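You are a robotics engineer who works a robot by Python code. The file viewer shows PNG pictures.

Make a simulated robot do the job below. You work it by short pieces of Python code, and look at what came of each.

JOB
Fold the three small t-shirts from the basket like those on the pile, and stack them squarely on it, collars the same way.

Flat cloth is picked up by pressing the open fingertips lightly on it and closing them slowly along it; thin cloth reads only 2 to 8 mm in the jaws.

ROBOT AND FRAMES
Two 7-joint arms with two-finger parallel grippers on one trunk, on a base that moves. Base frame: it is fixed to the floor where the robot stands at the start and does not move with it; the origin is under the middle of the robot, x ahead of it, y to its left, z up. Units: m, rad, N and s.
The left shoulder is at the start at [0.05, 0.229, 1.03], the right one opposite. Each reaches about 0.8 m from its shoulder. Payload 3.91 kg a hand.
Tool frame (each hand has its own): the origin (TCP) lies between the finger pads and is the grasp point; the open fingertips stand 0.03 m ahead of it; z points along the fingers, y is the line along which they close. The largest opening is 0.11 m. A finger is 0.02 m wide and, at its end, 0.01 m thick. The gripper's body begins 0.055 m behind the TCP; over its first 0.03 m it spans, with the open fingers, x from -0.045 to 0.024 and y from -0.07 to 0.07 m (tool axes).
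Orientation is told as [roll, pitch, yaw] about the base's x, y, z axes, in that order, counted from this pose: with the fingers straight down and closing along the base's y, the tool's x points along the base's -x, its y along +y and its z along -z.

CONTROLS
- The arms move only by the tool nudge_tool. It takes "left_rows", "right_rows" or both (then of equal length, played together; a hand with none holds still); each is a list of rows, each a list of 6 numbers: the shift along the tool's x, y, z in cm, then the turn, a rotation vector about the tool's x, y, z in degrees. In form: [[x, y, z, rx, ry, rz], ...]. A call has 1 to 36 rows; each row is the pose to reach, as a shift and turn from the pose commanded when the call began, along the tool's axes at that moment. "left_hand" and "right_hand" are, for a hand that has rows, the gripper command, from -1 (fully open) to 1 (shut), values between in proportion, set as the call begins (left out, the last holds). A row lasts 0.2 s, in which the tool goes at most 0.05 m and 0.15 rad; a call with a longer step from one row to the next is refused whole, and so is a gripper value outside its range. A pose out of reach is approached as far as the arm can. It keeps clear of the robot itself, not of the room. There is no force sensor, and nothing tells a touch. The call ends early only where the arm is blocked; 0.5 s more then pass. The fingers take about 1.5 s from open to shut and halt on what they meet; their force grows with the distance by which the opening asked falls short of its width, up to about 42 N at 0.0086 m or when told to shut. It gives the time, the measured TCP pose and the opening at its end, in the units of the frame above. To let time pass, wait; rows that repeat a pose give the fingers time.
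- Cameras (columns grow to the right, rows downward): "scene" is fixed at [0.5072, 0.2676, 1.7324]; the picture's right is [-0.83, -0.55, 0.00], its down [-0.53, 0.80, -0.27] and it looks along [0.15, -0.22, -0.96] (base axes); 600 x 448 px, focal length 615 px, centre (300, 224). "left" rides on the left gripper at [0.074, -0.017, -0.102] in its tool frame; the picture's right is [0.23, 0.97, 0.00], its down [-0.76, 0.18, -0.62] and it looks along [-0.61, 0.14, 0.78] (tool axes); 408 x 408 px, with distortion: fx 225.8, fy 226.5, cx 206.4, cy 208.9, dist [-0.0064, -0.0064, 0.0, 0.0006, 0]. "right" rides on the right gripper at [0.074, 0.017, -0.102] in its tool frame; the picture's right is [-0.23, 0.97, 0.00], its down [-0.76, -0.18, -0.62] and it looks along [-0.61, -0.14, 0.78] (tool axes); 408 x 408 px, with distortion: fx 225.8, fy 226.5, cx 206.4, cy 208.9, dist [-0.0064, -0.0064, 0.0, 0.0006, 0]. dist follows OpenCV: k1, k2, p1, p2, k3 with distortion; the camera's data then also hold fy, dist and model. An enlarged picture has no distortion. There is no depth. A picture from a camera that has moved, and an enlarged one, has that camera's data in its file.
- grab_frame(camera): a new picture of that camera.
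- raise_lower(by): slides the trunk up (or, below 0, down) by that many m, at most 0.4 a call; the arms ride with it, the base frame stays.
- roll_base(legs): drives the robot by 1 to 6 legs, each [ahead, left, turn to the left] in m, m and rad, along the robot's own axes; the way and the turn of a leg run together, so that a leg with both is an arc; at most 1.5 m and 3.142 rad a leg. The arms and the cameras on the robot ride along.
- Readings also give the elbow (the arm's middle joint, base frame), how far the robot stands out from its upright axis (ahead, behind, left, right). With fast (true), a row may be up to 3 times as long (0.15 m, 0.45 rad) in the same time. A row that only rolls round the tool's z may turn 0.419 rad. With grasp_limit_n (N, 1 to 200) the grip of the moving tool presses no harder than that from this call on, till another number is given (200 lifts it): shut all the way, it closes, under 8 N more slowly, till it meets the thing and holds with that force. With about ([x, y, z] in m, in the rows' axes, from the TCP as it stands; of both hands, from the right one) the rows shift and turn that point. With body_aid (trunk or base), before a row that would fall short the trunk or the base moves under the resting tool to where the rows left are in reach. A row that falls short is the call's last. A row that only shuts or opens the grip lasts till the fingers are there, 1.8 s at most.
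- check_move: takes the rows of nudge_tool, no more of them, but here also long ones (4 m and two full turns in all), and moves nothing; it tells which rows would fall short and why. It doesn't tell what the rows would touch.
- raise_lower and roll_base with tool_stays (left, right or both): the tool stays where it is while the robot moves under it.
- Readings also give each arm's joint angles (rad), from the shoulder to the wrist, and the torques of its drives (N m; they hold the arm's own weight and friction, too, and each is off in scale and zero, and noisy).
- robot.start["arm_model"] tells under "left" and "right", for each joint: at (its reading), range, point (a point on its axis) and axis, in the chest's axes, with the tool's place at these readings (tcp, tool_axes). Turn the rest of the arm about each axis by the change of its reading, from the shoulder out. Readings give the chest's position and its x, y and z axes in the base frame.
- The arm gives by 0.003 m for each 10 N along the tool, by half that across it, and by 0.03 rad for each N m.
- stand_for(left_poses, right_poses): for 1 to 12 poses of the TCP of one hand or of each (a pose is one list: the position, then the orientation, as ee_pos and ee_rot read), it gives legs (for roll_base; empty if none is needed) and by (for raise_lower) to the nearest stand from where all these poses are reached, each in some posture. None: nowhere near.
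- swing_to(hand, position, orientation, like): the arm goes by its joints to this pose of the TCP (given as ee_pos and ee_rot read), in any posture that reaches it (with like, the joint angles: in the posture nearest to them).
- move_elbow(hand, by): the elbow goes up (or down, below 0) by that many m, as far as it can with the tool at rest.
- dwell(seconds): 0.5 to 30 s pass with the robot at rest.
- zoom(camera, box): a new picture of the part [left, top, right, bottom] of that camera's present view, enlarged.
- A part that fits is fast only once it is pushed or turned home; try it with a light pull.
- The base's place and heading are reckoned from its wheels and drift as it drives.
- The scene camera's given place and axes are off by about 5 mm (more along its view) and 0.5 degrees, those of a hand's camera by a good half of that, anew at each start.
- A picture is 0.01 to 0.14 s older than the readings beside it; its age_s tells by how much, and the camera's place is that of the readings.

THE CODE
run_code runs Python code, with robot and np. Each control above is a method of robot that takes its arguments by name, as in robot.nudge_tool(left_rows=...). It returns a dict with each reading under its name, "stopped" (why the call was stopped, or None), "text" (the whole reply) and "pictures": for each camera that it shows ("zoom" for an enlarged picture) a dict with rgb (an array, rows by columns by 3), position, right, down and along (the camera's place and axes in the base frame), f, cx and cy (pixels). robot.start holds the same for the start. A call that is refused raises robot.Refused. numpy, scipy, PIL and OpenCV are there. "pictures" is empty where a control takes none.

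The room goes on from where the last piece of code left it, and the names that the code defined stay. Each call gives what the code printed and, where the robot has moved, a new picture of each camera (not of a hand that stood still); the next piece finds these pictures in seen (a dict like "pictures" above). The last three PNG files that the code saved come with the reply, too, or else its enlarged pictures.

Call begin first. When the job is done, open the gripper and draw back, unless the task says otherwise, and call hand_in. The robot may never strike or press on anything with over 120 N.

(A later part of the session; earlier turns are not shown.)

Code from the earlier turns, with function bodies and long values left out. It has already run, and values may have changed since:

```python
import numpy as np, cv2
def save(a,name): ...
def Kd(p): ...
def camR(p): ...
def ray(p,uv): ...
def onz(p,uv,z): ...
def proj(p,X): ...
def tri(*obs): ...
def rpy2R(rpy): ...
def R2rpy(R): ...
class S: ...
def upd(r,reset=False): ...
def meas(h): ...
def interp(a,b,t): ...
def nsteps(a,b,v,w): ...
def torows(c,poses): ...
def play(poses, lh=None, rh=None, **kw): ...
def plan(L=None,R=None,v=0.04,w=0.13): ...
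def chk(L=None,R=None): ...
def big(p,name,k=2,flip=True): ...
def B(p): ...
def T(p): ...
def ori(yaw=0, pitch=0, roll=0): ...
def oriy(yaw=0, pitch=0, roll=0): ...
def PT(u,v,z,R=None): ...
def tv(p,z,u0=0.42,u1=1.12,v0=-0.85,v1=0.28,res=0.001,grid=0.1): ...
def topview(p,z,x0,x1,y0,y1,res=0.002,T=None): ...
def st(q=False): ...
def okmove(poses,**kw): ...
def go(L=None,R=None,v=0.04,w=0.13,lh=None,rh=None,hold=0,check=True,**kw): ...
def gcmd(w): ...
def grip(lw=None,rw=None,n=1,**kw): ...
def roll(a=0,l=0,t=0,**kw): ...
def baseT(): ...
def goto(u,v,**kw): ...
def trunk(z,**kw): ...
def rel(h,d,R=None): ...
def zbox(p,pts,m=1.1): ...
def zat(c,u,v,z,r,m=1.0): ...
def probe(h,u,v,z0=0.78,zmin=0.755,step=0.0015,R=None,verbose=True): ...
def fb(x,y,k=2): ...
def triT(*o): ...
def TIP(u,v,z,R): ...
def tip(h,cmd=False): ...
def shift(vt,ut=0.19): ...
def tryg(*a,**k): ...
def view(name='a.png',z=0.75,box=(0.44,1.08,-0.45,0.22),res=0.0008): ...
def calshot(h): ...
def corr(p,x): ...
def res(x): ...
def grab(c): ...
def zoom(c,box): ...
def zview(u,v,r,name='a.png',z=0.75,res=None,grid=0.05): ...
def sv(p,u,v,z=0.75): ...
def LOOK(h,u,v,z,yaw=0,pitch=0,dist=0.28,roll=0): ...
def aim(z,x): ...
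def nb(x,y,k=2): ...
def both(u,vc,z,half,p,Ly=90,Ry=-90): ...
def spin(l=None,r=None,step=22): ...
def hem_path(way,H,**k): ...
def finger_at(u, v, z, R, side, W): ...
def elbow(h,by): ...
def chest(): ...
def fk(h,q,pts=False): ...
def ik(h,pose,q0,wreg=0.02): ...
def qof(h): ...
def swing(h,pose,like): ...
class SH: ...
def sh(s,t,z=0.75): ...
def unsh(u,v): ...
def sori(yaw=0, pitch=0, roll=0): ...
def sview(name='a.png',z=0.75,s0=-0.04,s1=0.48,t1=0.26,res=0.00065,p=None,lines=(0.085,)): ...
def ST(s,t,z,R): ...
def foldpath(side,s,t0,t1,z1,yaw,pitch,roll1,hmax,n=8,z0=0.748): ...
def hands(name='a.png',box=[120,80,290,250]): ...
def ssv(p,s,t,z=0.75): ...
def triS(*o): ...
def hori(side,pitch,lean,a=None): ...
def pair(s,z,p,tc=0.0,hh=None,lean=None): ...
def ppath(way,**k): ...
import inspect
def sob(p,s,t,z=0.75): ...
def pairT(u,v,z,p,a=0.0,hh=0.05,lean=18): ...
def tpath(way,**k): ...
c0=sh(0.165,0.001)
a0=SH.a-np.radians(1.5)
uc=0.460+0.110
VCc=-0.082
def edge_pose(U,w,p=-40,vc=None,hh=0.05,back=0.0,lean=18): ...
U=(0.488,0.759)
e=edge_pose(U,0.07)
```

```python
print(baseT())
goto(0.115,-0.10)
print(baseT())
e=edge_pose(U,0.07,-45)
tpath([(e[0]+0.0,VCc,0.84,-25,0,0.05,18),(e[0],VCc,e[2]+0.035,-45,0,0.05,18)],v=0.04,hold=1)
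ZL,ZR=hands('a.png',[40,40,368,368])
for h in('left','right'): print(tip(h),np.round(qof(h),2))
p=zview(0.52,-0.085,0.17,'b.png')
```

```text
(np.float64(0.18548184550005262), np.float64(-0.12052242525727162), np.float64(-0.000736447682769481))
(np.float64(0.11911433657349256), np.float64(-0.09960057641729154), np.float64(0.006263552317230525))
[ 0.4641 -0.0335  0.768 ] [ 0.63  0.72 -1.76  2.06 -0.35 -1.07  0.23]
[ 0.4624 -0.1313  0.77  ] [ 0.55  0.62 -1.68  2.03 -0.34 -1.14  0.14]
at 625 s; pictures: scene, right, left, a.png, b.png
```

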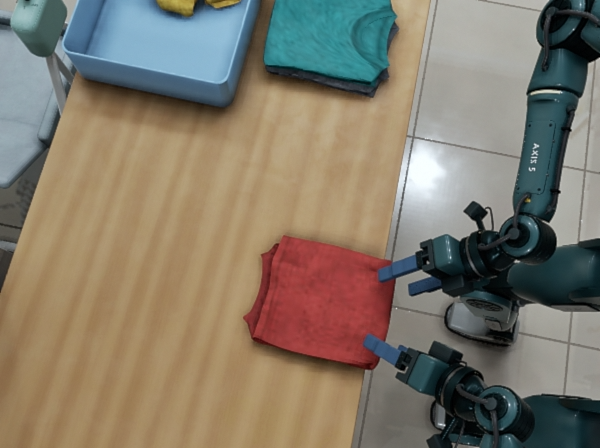

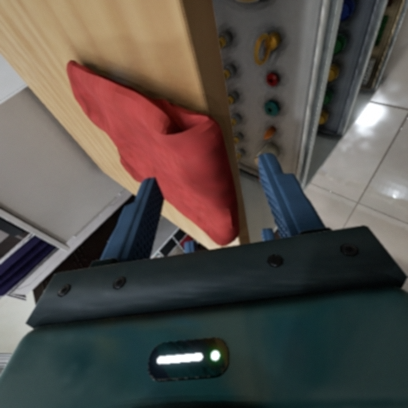

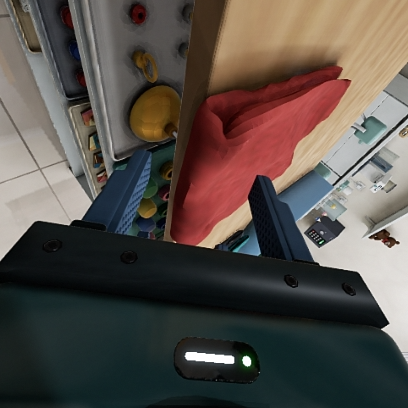

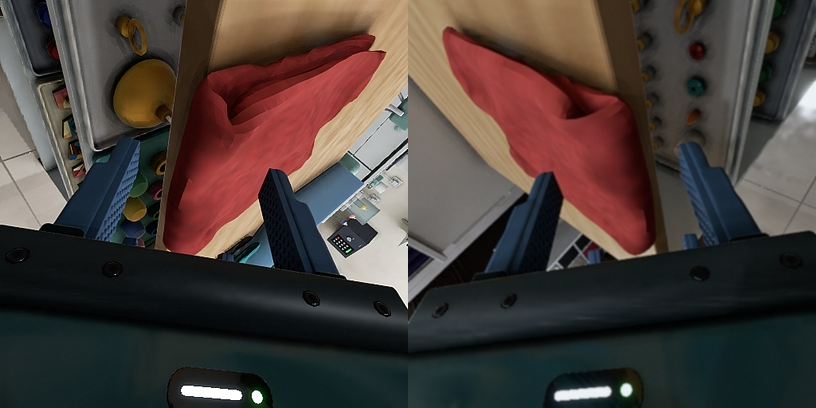

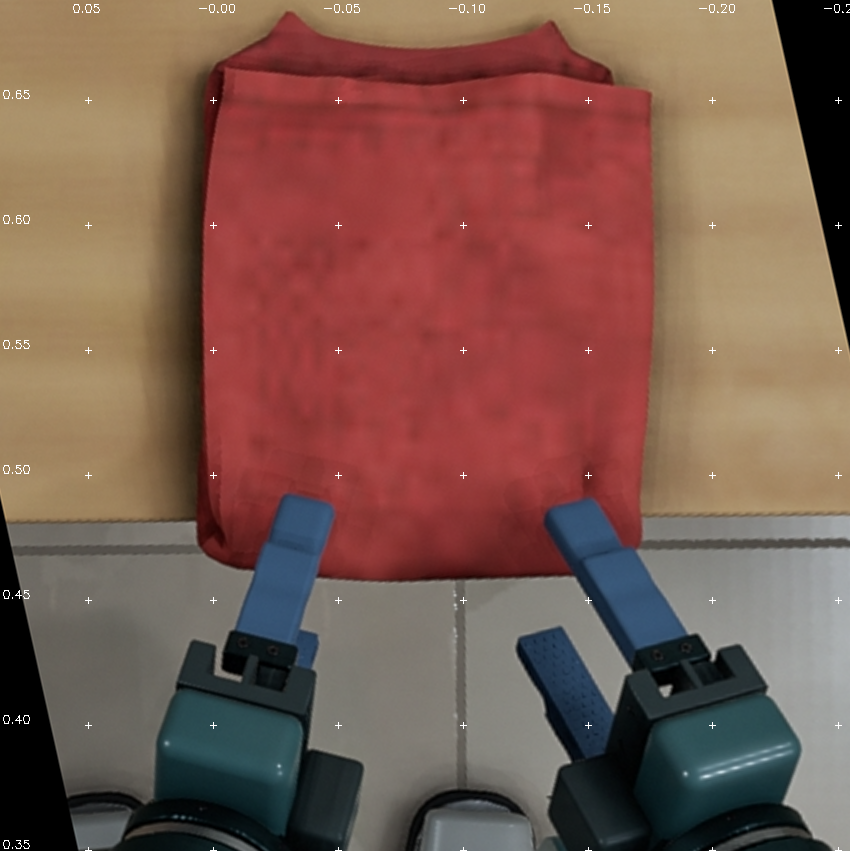

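```python
U=(0.487,0.758)
tpath([edge_pose(U,0.07,-45)],v=0.01,hold=1)
ZL,ZR=hands('a.png',[100,60,320,280])
for w in (0.055,0.04,0.028,0.018):
    tpath([edge_pose(U,w,-45)],v=0.004,lh=gcmd(w),rh=gcmd(w),hold=0)
tpath([edge_pose(U,0.008,-45)],v=0.003,lh=1,rh=1,hold=3,grasp_limit_n=20)
ZL,ZR=hands('b.png',[100,60,320,280])
print(S.last['text'][:600] if isinstance(S.last,dict) else S.last)
```

```text
time_s: 631.9
left_ee_pos: [0.4411, 0.1491, 0.7734]
left_ee_rot: [0.81, -0.224, -1.415]
left_grip_width: 0.0067
left_joint angles: [0.653, 0.693, -1.752, 1.976, -0.332, -1.005, 0.241]
left_joint torques: [6.51, 0.98, 2.65, 2.75, -0.56, 0.0, -0.1]
left_elbow: [0.1766, 0.4095, 1.016]
right_ee_pos: [0.4851, 0.04, 0.7756]
right_ee_rot: [-0.808, -0.219, 2.175]
right_grip_width: 0.0068
right_joint angles: [0.578, 0.602, -1.667, 1.943, -0.314, -1.061, 0.159]
right_joint torques: [6.25, 1.19, 3.35, 4.97, -0.7, -0.01, -0.03]
right_elbow: [0.4718, -0.3376, 0.9907]
left joints allow a turn about the tool
at 632 s; pictures: scene, right, left, a.png, b.png
```

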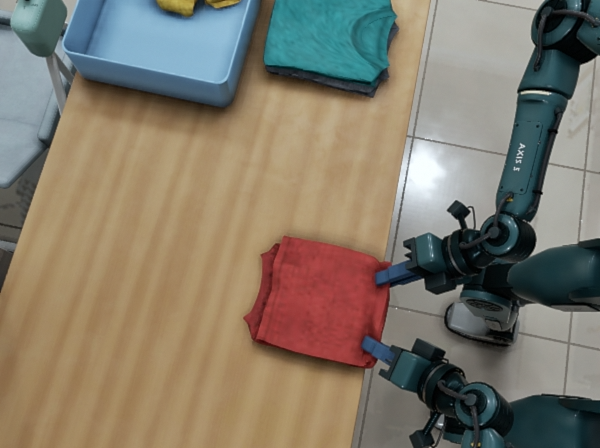

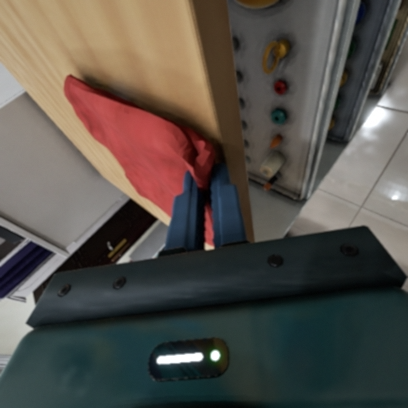

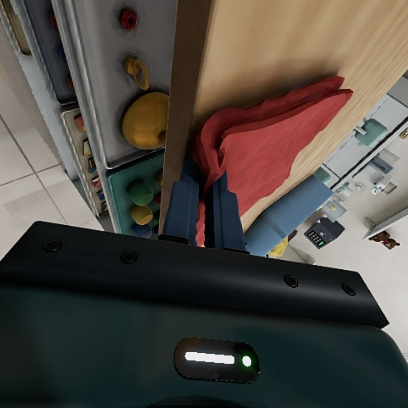

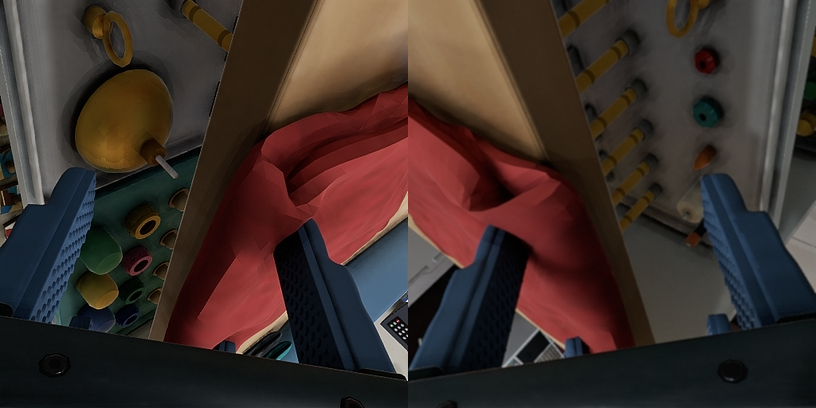

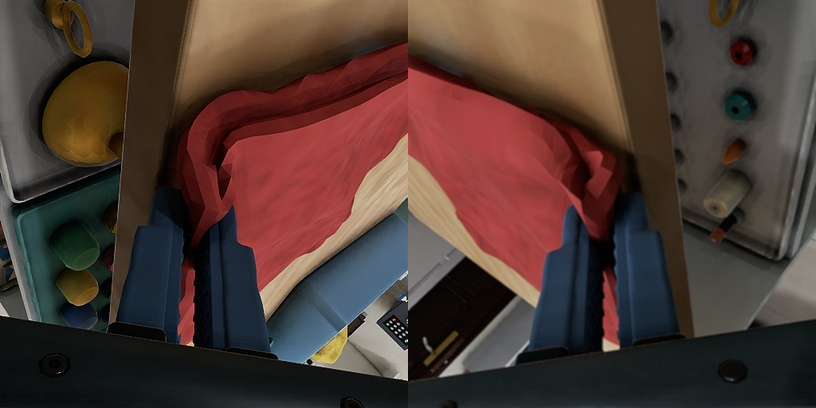

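```python
def W(u,z,p,vc=None,hh=0.05,lean=18,a=0.0): return (u,VCc if vc is None else vc,z,p,a,hh,lean)
tpath([W(0.486,0.78,-42),W(0.505,0.84,-28),W(0.55,0.90,-14),W(0.60,0.95,-5),W(0.62,0.985,0)],v=0.022,hold=4)
ZL,ZR=hands('a.png',[40,40,368,368])
for h in('left','right'): print(tip(h),np.round(qof(h),2),S.last[h+'_grip_width'])
```

```text
[ 0.6218 -0.0331  0.9843] [ 1.42  0.55 -1.42  1.55  1.61 -1.37 -0.6 ] 0.0066
[ 0.6201 -0.1322  0.9844] [ 1.28  0.44 -1.23  1.53  1.46 -1.49 -0.55] 0.0065
at 636 s; pictures: scene, right, left, a.png
```

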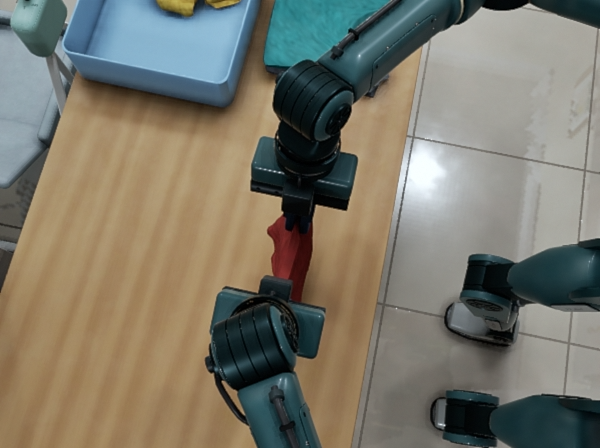

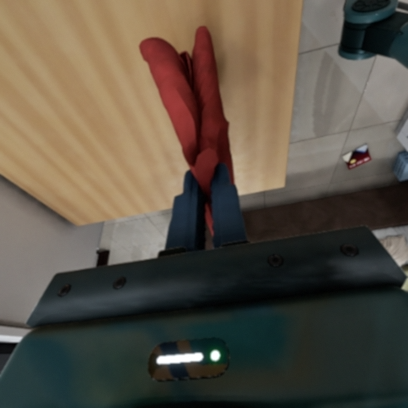

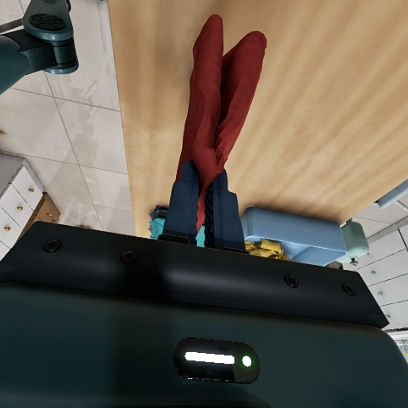

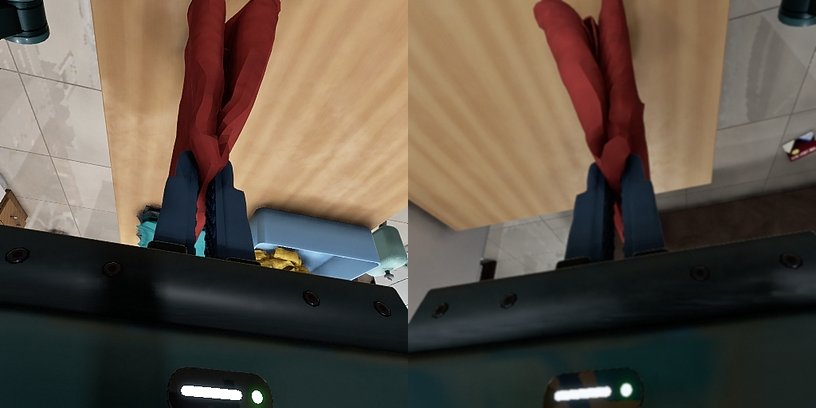

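```python
tpath([W(0.57,0.975,15),W(0.55,0.965,30)],v=0.02,hold=5)
ZL=grab('left'); ZR=grab('right')
ZL,ZR=hands('a.png',[0,0,408,408])
for h in('left','right'): print(tip(h),np.round(qof(h),2),S.last[h+'_grip_width'])
p=zview(0.54,-0.085,0.17,'b.png')
```

```text
[ 0.551  -0.0335  0.9645] [ 1.34  0.46 -1.42  1.35  1.96 -1.64 -0.6 ] 0.0064
[ 0.5508 -0.1314  0.9645] [ 1.22  0.36 -1.23  1.32  1.8  -1.72 -0.52] 0.0064
at 639 s; pictures: scene, right, left, a.png, b.png
```

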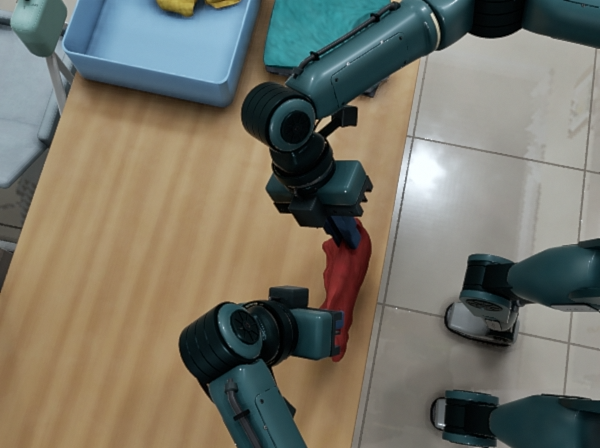

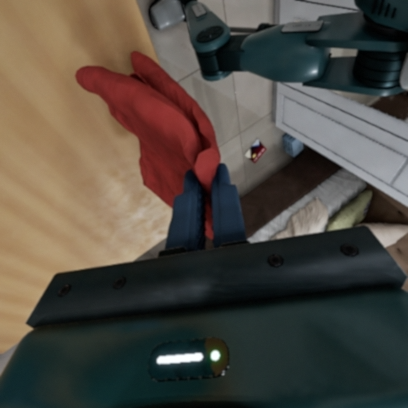

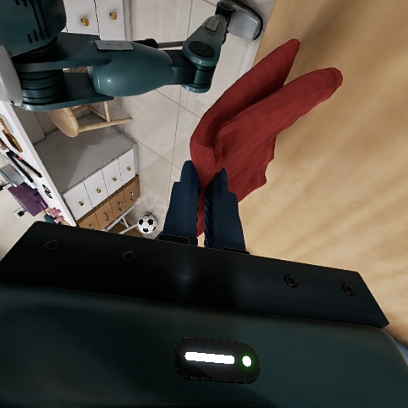

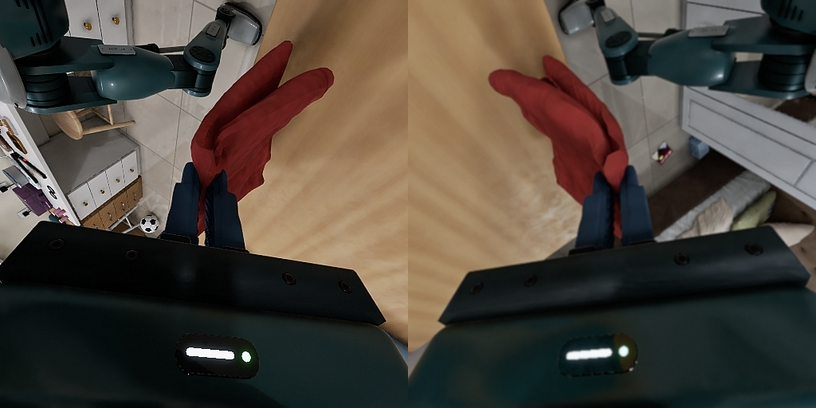

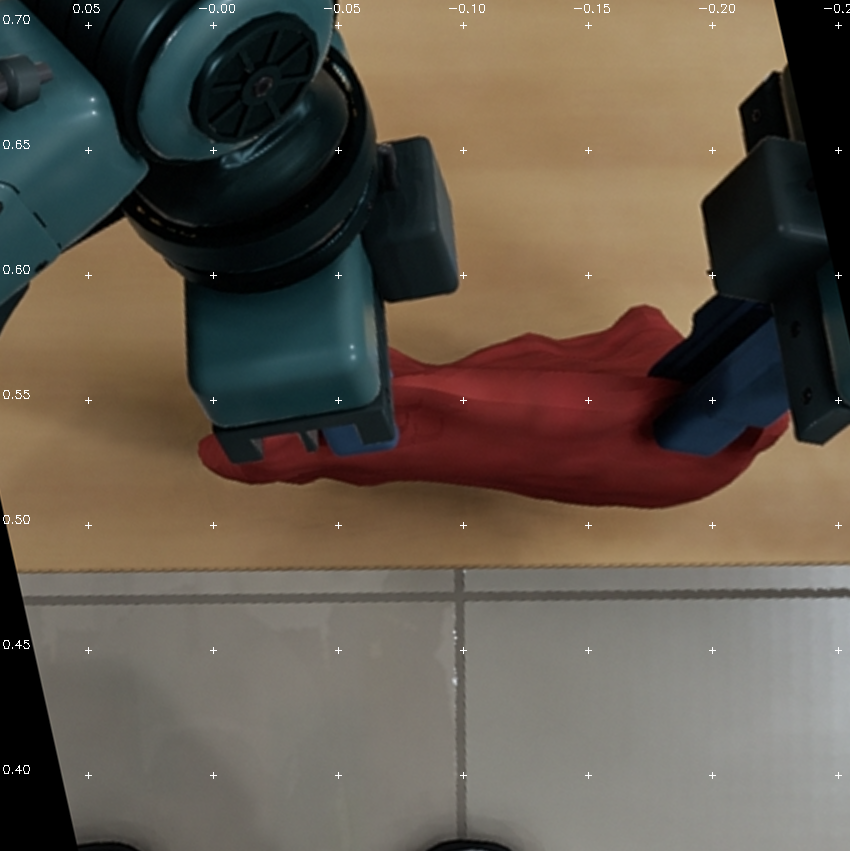

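```python
tpath([W(0.50,0.975,5),W(0.435,0.965,0)],v=0.025)
tpath([W(0.435,0.845,0)],v=0.025)
tpath([W(0.47,0.845,0),W(0.52,0.848,8),W(0.575,0.822,18),W(0.612,0.787,26),W(0.640,0.764,30)],v=0.018,hold=2)
ZL,ZR=hands('a.png',[0,0,408,408])
for h in('left','right'): print(tip(h),np.round(qof(h),2),S.last[h+'_grip_width'])
p=zview(0.56,-0.085,0.17,'b.png')
```

```text
Traceback (most recent call last):
  File "code141", line 3, in <module>
    tpath([W(0.47,0.845,0),W(0.52,0.848,8),W(0.575,0.822,18),W(0.612,0.787,26),W(0.640,0.764,30)],v=0.018,hold=2)
    ~~~~~^^^^^^^^^^^^^^^^^^^^^^^^^^^^^^^^^^^^^^^^^^^^^^^^^^^^^^^^^^^^^^^^^^^^^^^^^^^^^^^^^^^^^^^^^^^^^^^^^^^^^^^^
  File "code134", line 5, in tpath
    LR=[pairT(*w) for w in way]; return go([a for a,b in LR],[b for a,b in LR],**k)
                                        ~~^^^^^^^^^^^^^^^^^^^^^^^^^^^^^^^^^^^^^^^^^
RuntimeError: not moved: left hand would fall short: row 16, 17 (row 16: the arm is stretched; short by 0.014 m and 0.017 rad; the last pose is in reach with the trunk moved by -0.1 m; with body_aid the robot looks for a place from which the rows are in reach)
right hand would fall short: row 15, 16, 17 (row 15: the arm is stretched; short by 0.005 m and 0.0 rad; the last pose is in reach with the trunk moved by -0.15 m; with body_aid the robot looks for a place from which the rows are in reach)
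at 644 s; pictures: scene, right, left
```

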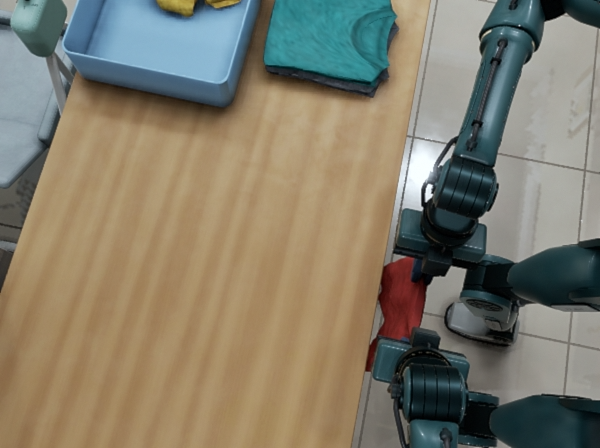

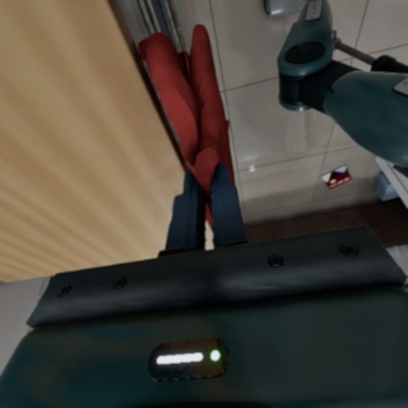

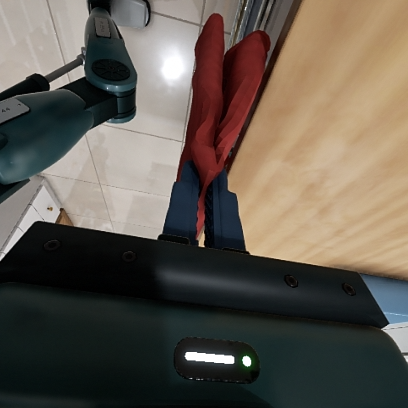

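```python
keep=dict(S.cmd)
trunk(1.05,tool_stays='both'); S.cmd.update(keep)
tpath([W(0.47,0.845,0),W(0.52,0.848,8),W(0.575,0.822,18),W(0.612,0.787,26),W(0.640,0.764,30)],v=0.018,hold=2)
ZL,ZR=hands('a.png',[0,0,408,408])
for h in('left','right'): print(tip(h),np.round(qof(h),2),S.last[h+'_grip_width'])
p=zview(0.56,-0.085,0.17,'b.png')
```

```text
[ 0.6419 -0.0332  0.7636] [ 1.34  0.12 -1.42  0.59  1.86 -1.76 -1.01] 0.0064
[ 0.6416 -0.1315  0.7648] [ 1.31  0.03 -1.25  0.52  1.69 -1.8  -0.98] 0.0067
at 652 s; pictures: scene, right, left, a.png, b.png
```

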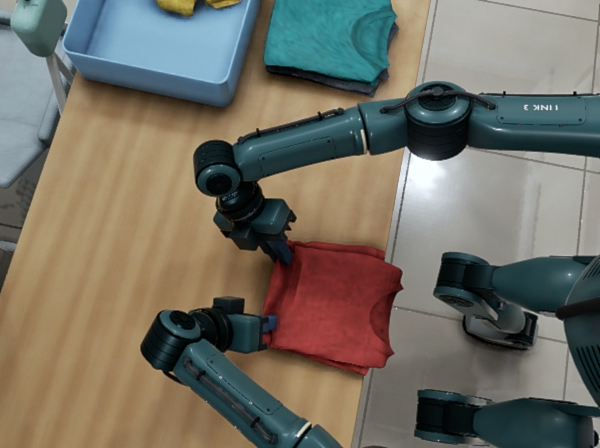

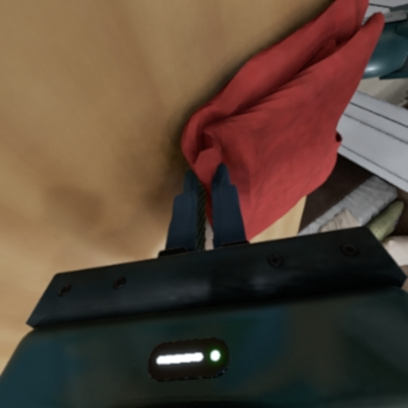

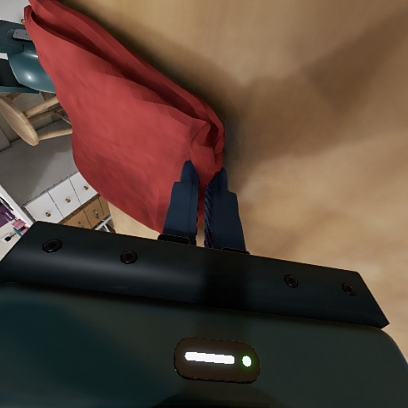

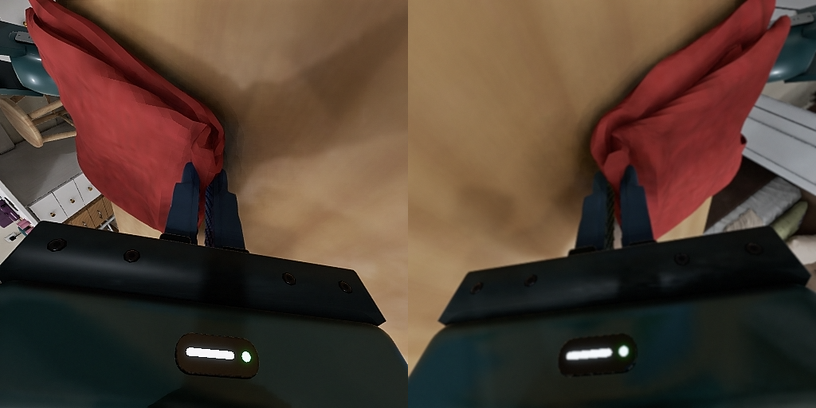

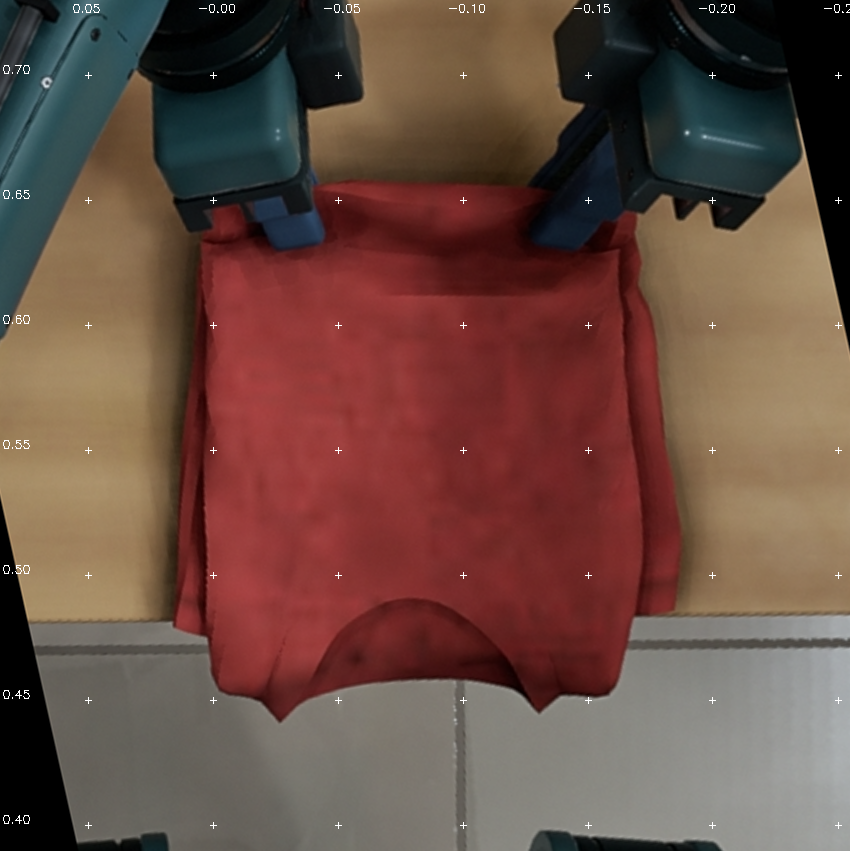

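```python
tpath([W(0.640,0.757,30)],v=0.005)
grip(0.024,0.024,n=3,grasp_limit_n=200)
tpath([W(0.655,0.768,25),W(0.675,0.785,15),W(0.68,0.83,5)],v=0.012)
tpath([W(0.58,0.86,0,hh=0.16)],v=0.04)
ZL,ZR=hands('a.png',[0,0,408,408])
p=zview(0.56,-0.085,0.17,'b.png')
```

```text
at 662 s; pictures: scene, right, left, a.png, b.png
```

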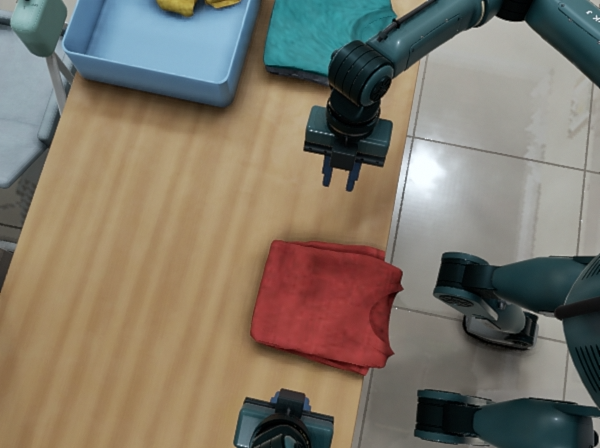

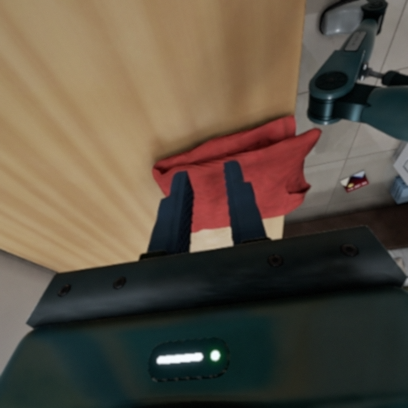

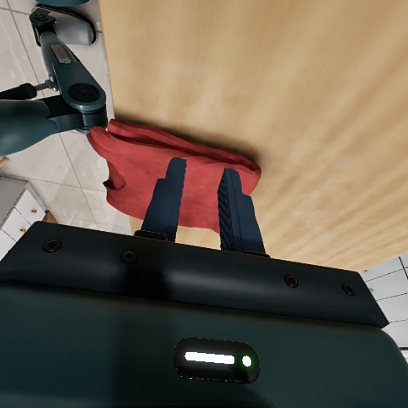

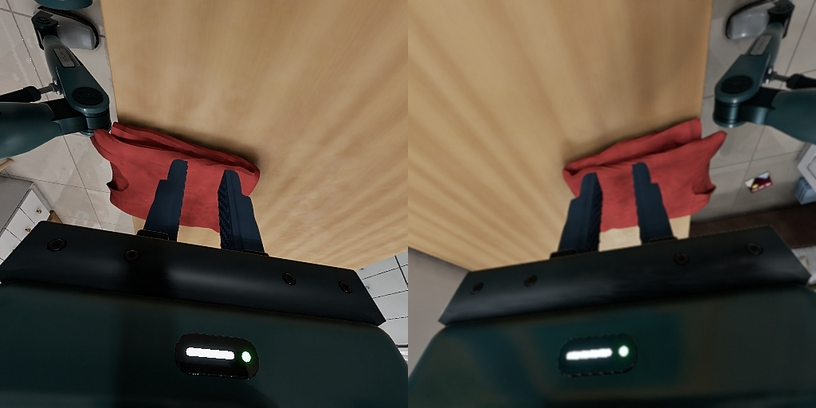

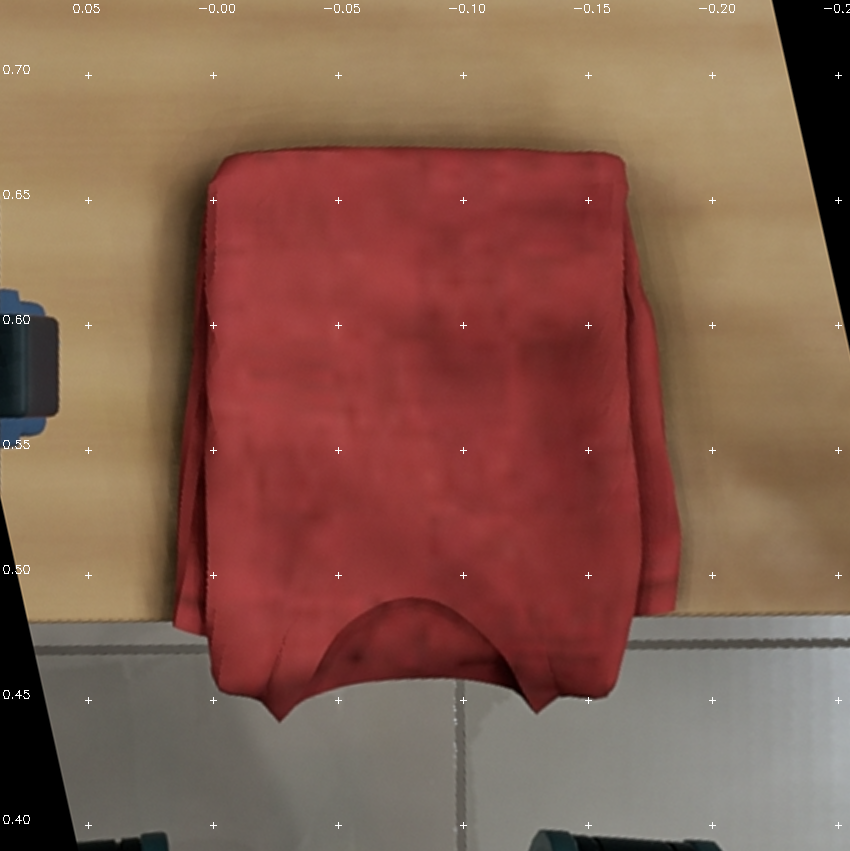

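```python
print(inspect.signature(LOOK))
trunk(1.2)
tpath([W(0.44,0.80,-30,hh=0.09),W(0.42,0.755,-60,hh=0.075,lean=25)],v=0.04,hold=2)
ZL,ZR=hands('a.png',[60,0,348,288])
```

```text
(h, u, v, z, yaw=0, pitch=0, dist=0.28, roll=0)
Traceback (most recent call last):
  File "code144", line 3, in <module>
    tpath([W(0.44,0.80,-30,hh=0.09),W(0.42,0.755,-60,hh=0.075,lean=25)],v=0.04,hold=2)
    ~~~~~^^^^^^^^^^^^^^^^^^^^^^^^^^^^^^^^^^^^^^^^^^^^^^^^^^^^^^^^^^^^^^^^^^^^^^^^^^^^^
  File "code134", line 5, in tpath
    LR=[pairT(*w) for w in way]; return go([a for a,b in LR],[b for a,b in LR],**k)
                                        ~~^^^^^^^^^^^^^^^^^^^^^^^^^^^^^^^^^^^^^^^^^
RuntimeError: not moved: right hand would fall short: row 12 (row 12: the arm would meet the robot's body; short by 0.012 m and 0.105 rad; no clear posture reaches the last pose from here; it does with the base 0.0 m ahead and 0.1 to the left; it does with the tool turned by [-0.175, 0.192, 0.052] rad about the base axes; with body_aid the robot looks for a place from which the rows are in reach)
at 665 s; pictures: scene, right, left
```

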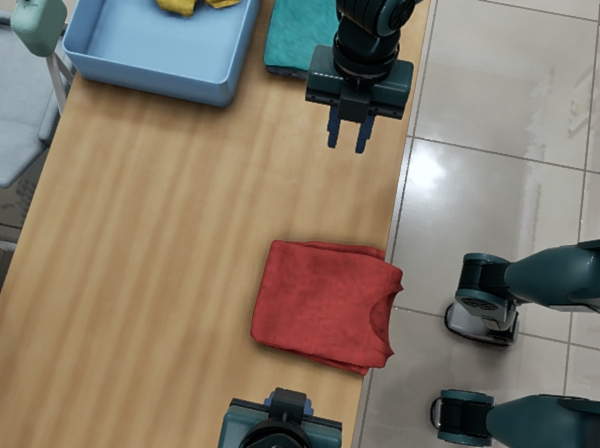

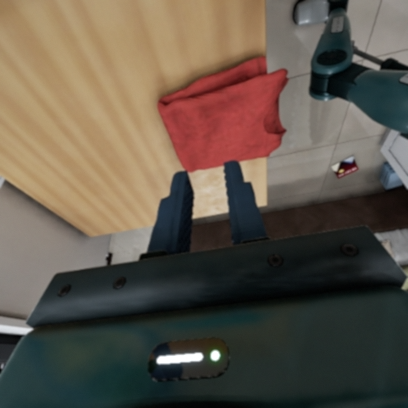

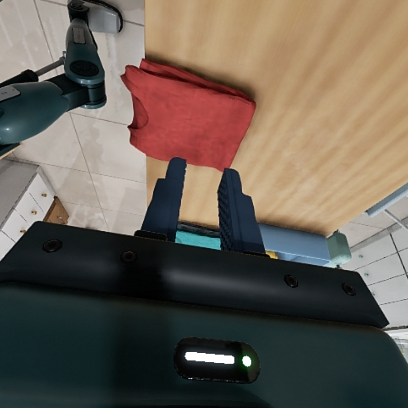

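```python
grip(0.0,0.0,n=1)
tpath([W(0.43,0.82,-20,hh=0.07),W(0.415,0.74,-38,hh=0.06,lean=15),W(0.425,0.69,-48,hh=0.06,lean=15)],v=0.04,hold=2)
ZL,ZR=hands('a.png',[150,0,408,258])
ZL=zoom('left',[190,40,390,240]); ZR=zoom('right',[18,40,218,240])
im=np.hstack([np.rot90(ZL['rgb'],1),np.rot90(ZR['rgb'],-1)]); save(cv2.resize(im,None,fx=1.5,fy=1.5,interpolation=cv2.INTER_CUBIC),'a.png')
```

```text
at 669 s; pictures: scene, right, left, a.png
```

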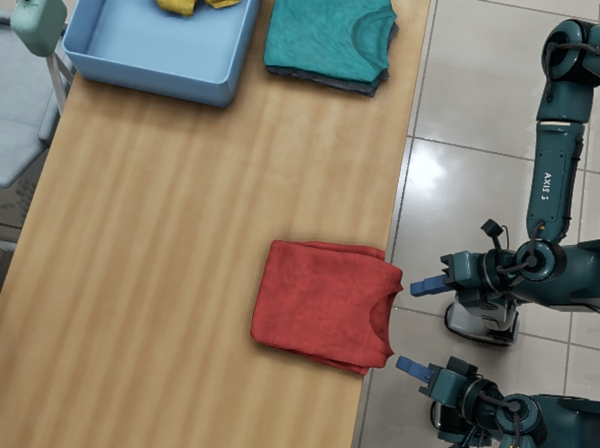

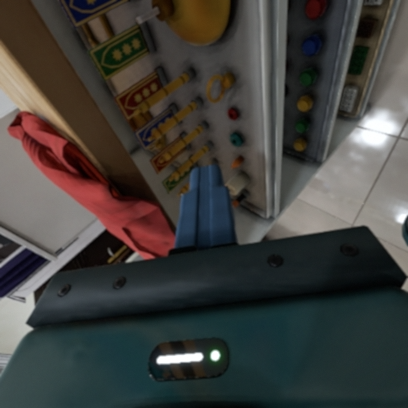

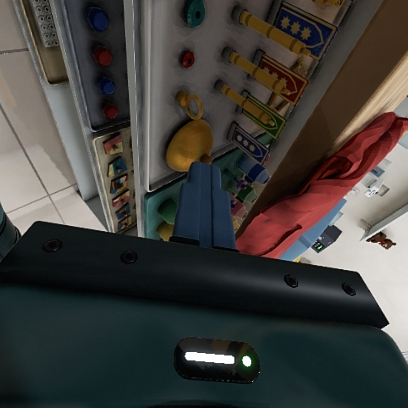

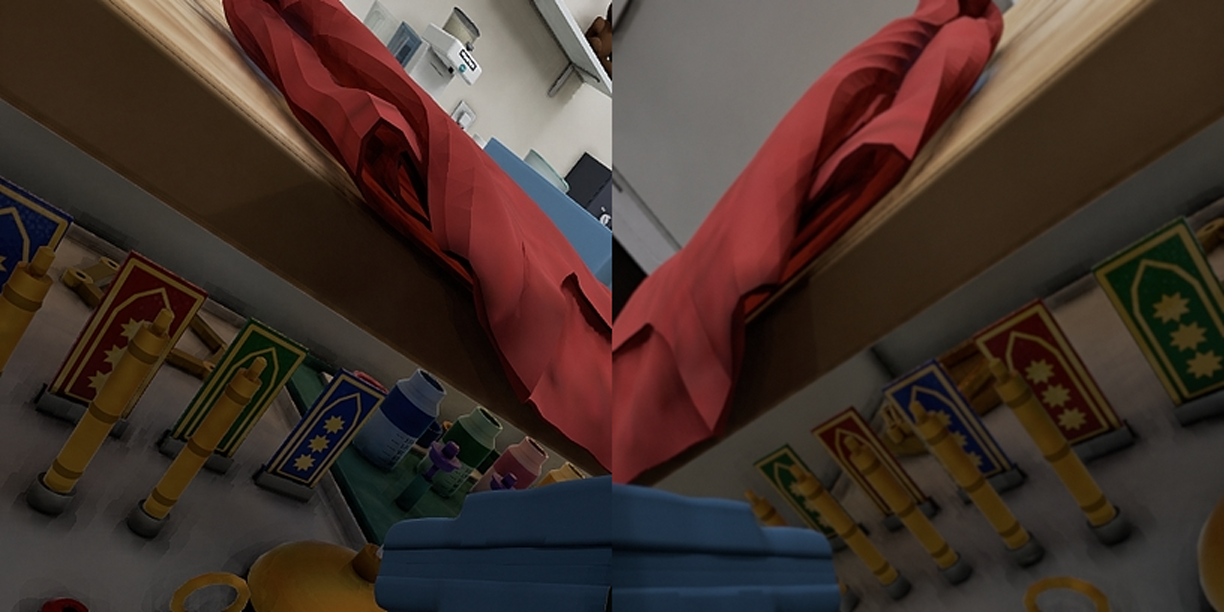

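```python
tpath([W(0.415,0.74,-38,hh=0.06,lean=15),W(0.43,0.82,-20,hh=0.08),W(0.525,0.81,0,hh=0.115,lean=10)],v=0.04,lh=gcmd(0.045),rh=gcmd(0.045))
def LRv(u,vl,vr,z,lean=10,p=0): return W(u,z,p,vc=(vl+vr)/2,hh=(vl-vr)/2,lean=lean)
tpath([LRv(0.523,0.029,-0.200,0.76)],v=0.03); tpath([LRv(0.523,0.029,-0.200,0.7435)],v=0.008,hold=1)
ZL,ZR=hands('a.png',[100,60,320,280])
tpath([LRv(0.523,0.021,-0.191,0.7435),LRv(0.523,0.009,-0.177,0.757)],v=0.004,hold=1)
ZL,ZR=hands('b.png',[100,60,320,280])
tpath([LRv(0.523,0.012,-0.180,0.775),LRv(0.53,0.09,-0.25,0.86)],v=0.02)
p=zview(0.56,-0.085,0.17,'c.png')
```

```text
at 677 s; pictures: scene, right, left, a.png, b.png, c.png
```

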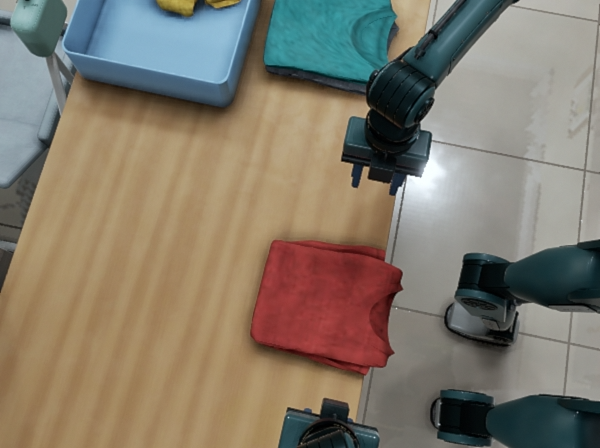

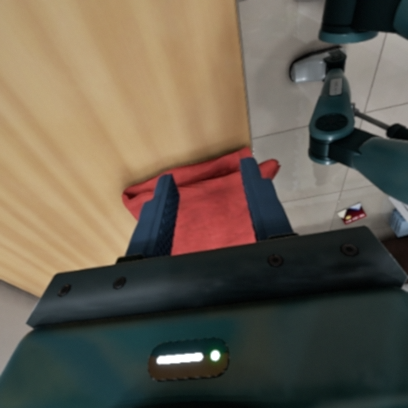

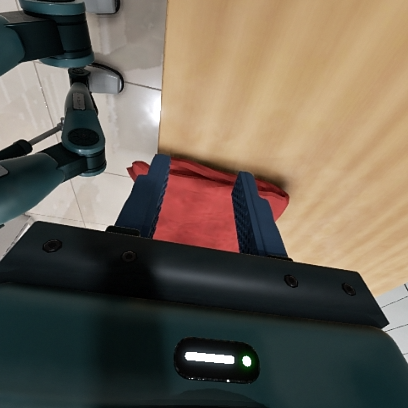

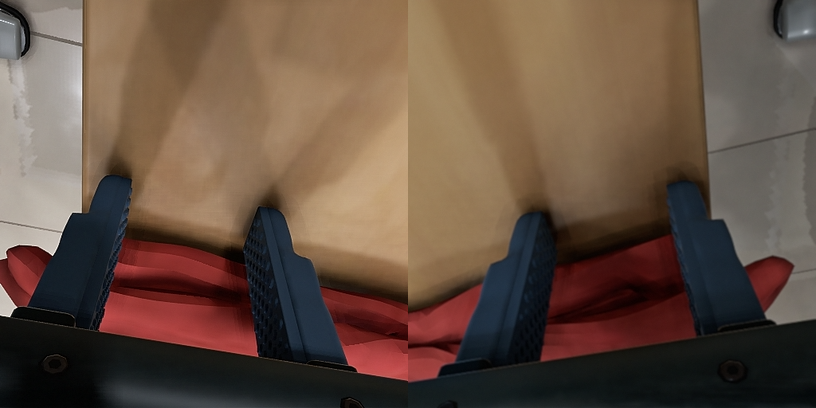

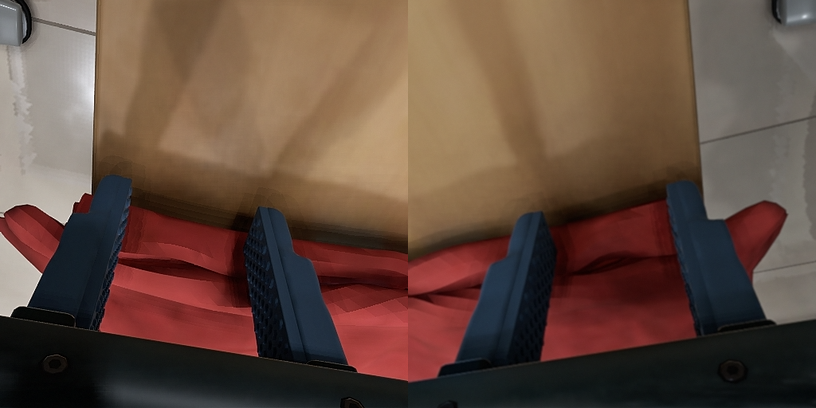

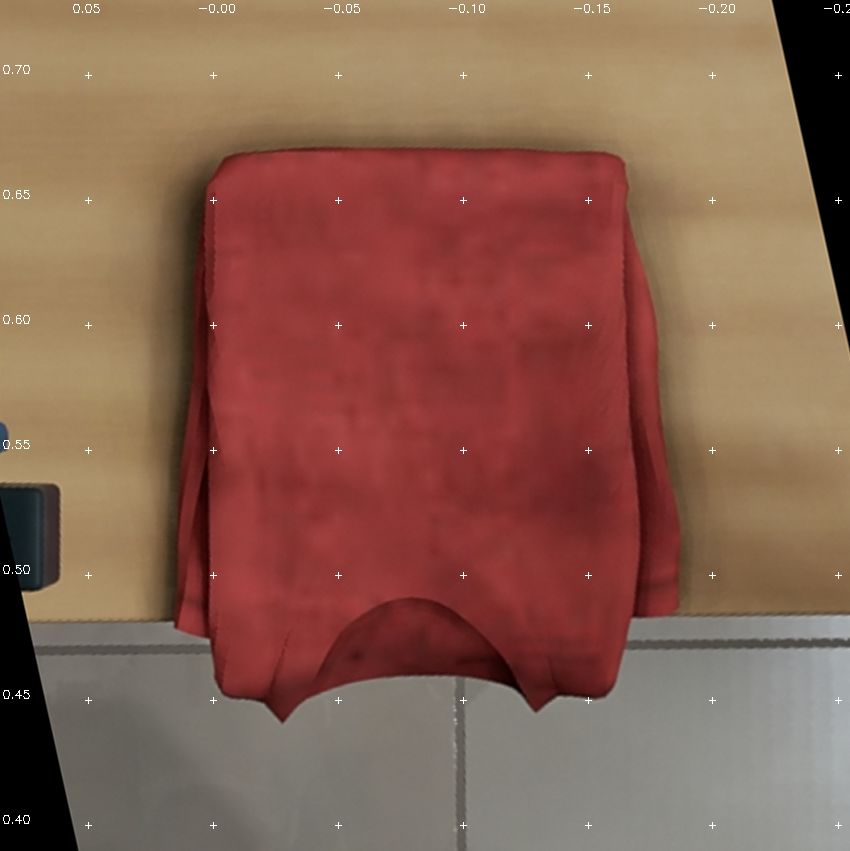

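```python
VCc=-0.080
grip(0.06,0.06,n=1,grasp_limit_n=200)
U=(0.473,0.760)
e=edge_pose(U,0.06,-45,hh=0.064)
tpath([W(0.46,0.85,-15,hh=0.064),W(e[0]-0.012,e[2]+0.05,-45,hh=0.064)],v=0.04)
tpath([W(e[0]-0.012,e[2]+0.012,-45,hh=0.064),e],v=0.012,hold=1)
ZL,ZR=hands('a.png',[110,70,310,270])
p=zview(0.50,-0.085,0.12,'b.png')
```

```text
at 681 s; pictures: scene, right, left, a.png, b.png
```

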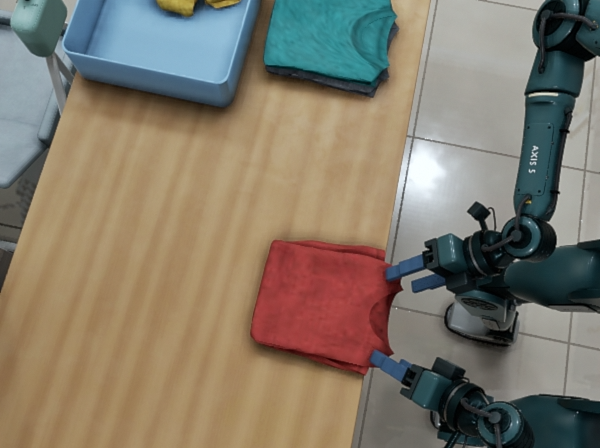

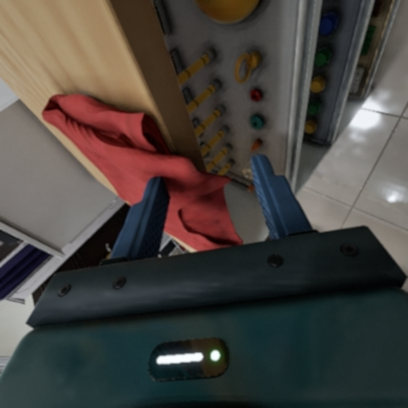

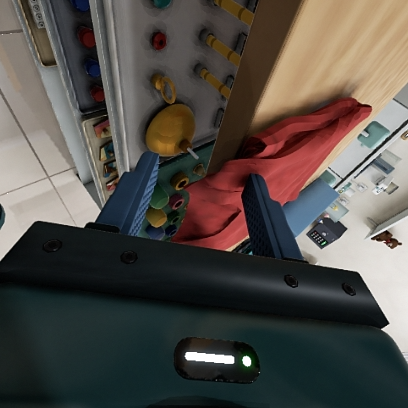

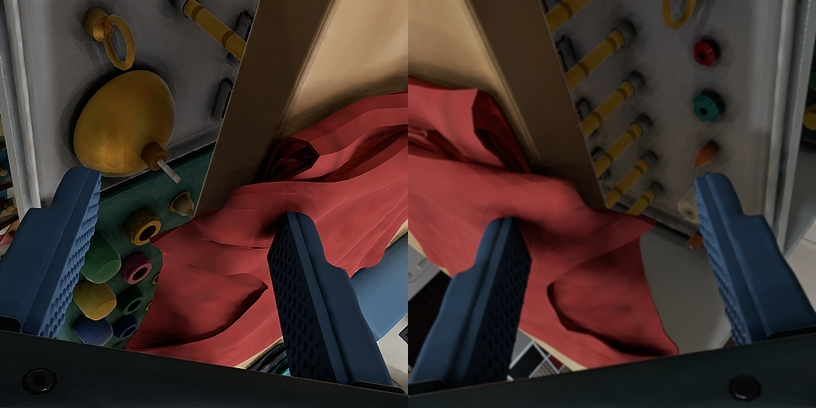

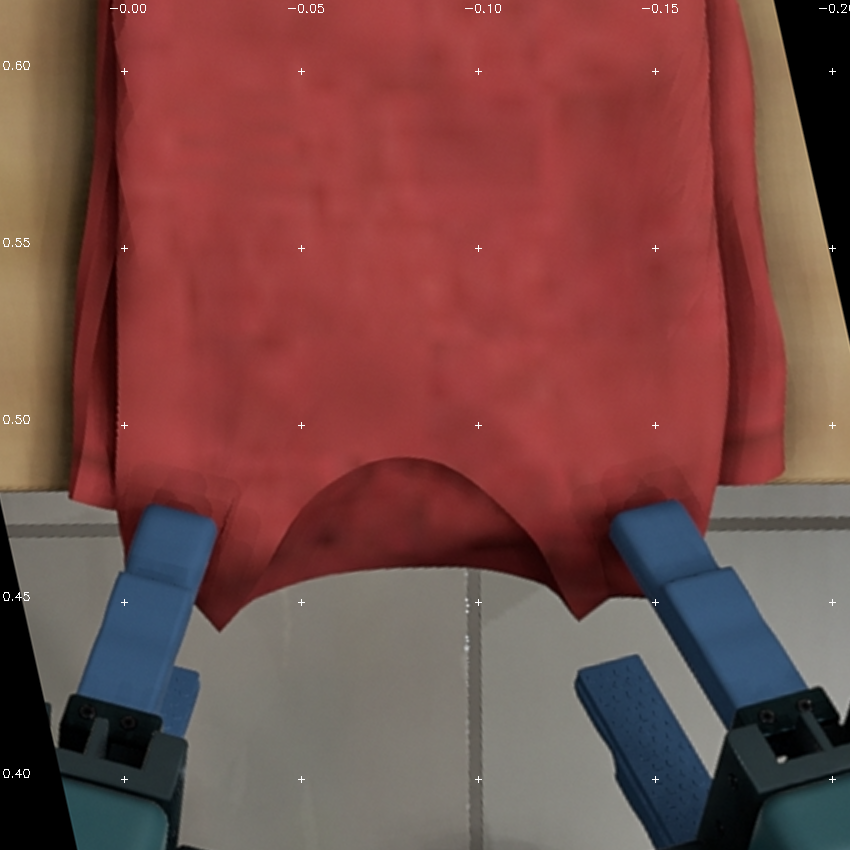

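```python
def low_pose(L,w,p=-45,hh=0.064,vc=None,lean=18):
    a=np.radians(-p); d=np.array([np.cos(a),np.sin(a)]); c=np.array(L)+w/2*d
    return W(c[0],c[1],p,vc=vc,hh=hh,lean=lean)
tpath([low_pose((0.420,0.720),0.06)],v=0.01)
tpath([low_pose((0.422,0.712),0.095)],v=0.006,lh=gcmd(0.095),rh=gcmd(0.095),hold=2)
tpath([low_pose((0.440,0.706),0.095),low_pose((0.466,0.710),0.095),low_pose((0.469,0.752),0.095)],v=0.01,hold=1)
ZL,ZR=hands('a.png',[70,50,340,320])
for w in (0.07,0.045,0.028,0.016):
    tpath([low_pose((0.470,0.754),w)],v=0.006,lh=gcmd(w),rh=gcmd(w))
tpath([low_pose((0.470,0.754),0.005)],v=0.003,lh=1,rh=1,hold=3,grasp_limit_n=20)
tpath([W(0.478,0.785,-45,hh=0.064)],v=0.01,hold=1)
ZL,ZR=hands('b.png',[90,50,320,280])
print(S.last['left_grip_width'],S.last['right_grip_width'])
```

```text
0.0037 0.0036
at 692 s; pictures: scene, right, left, a.png, b.png
```

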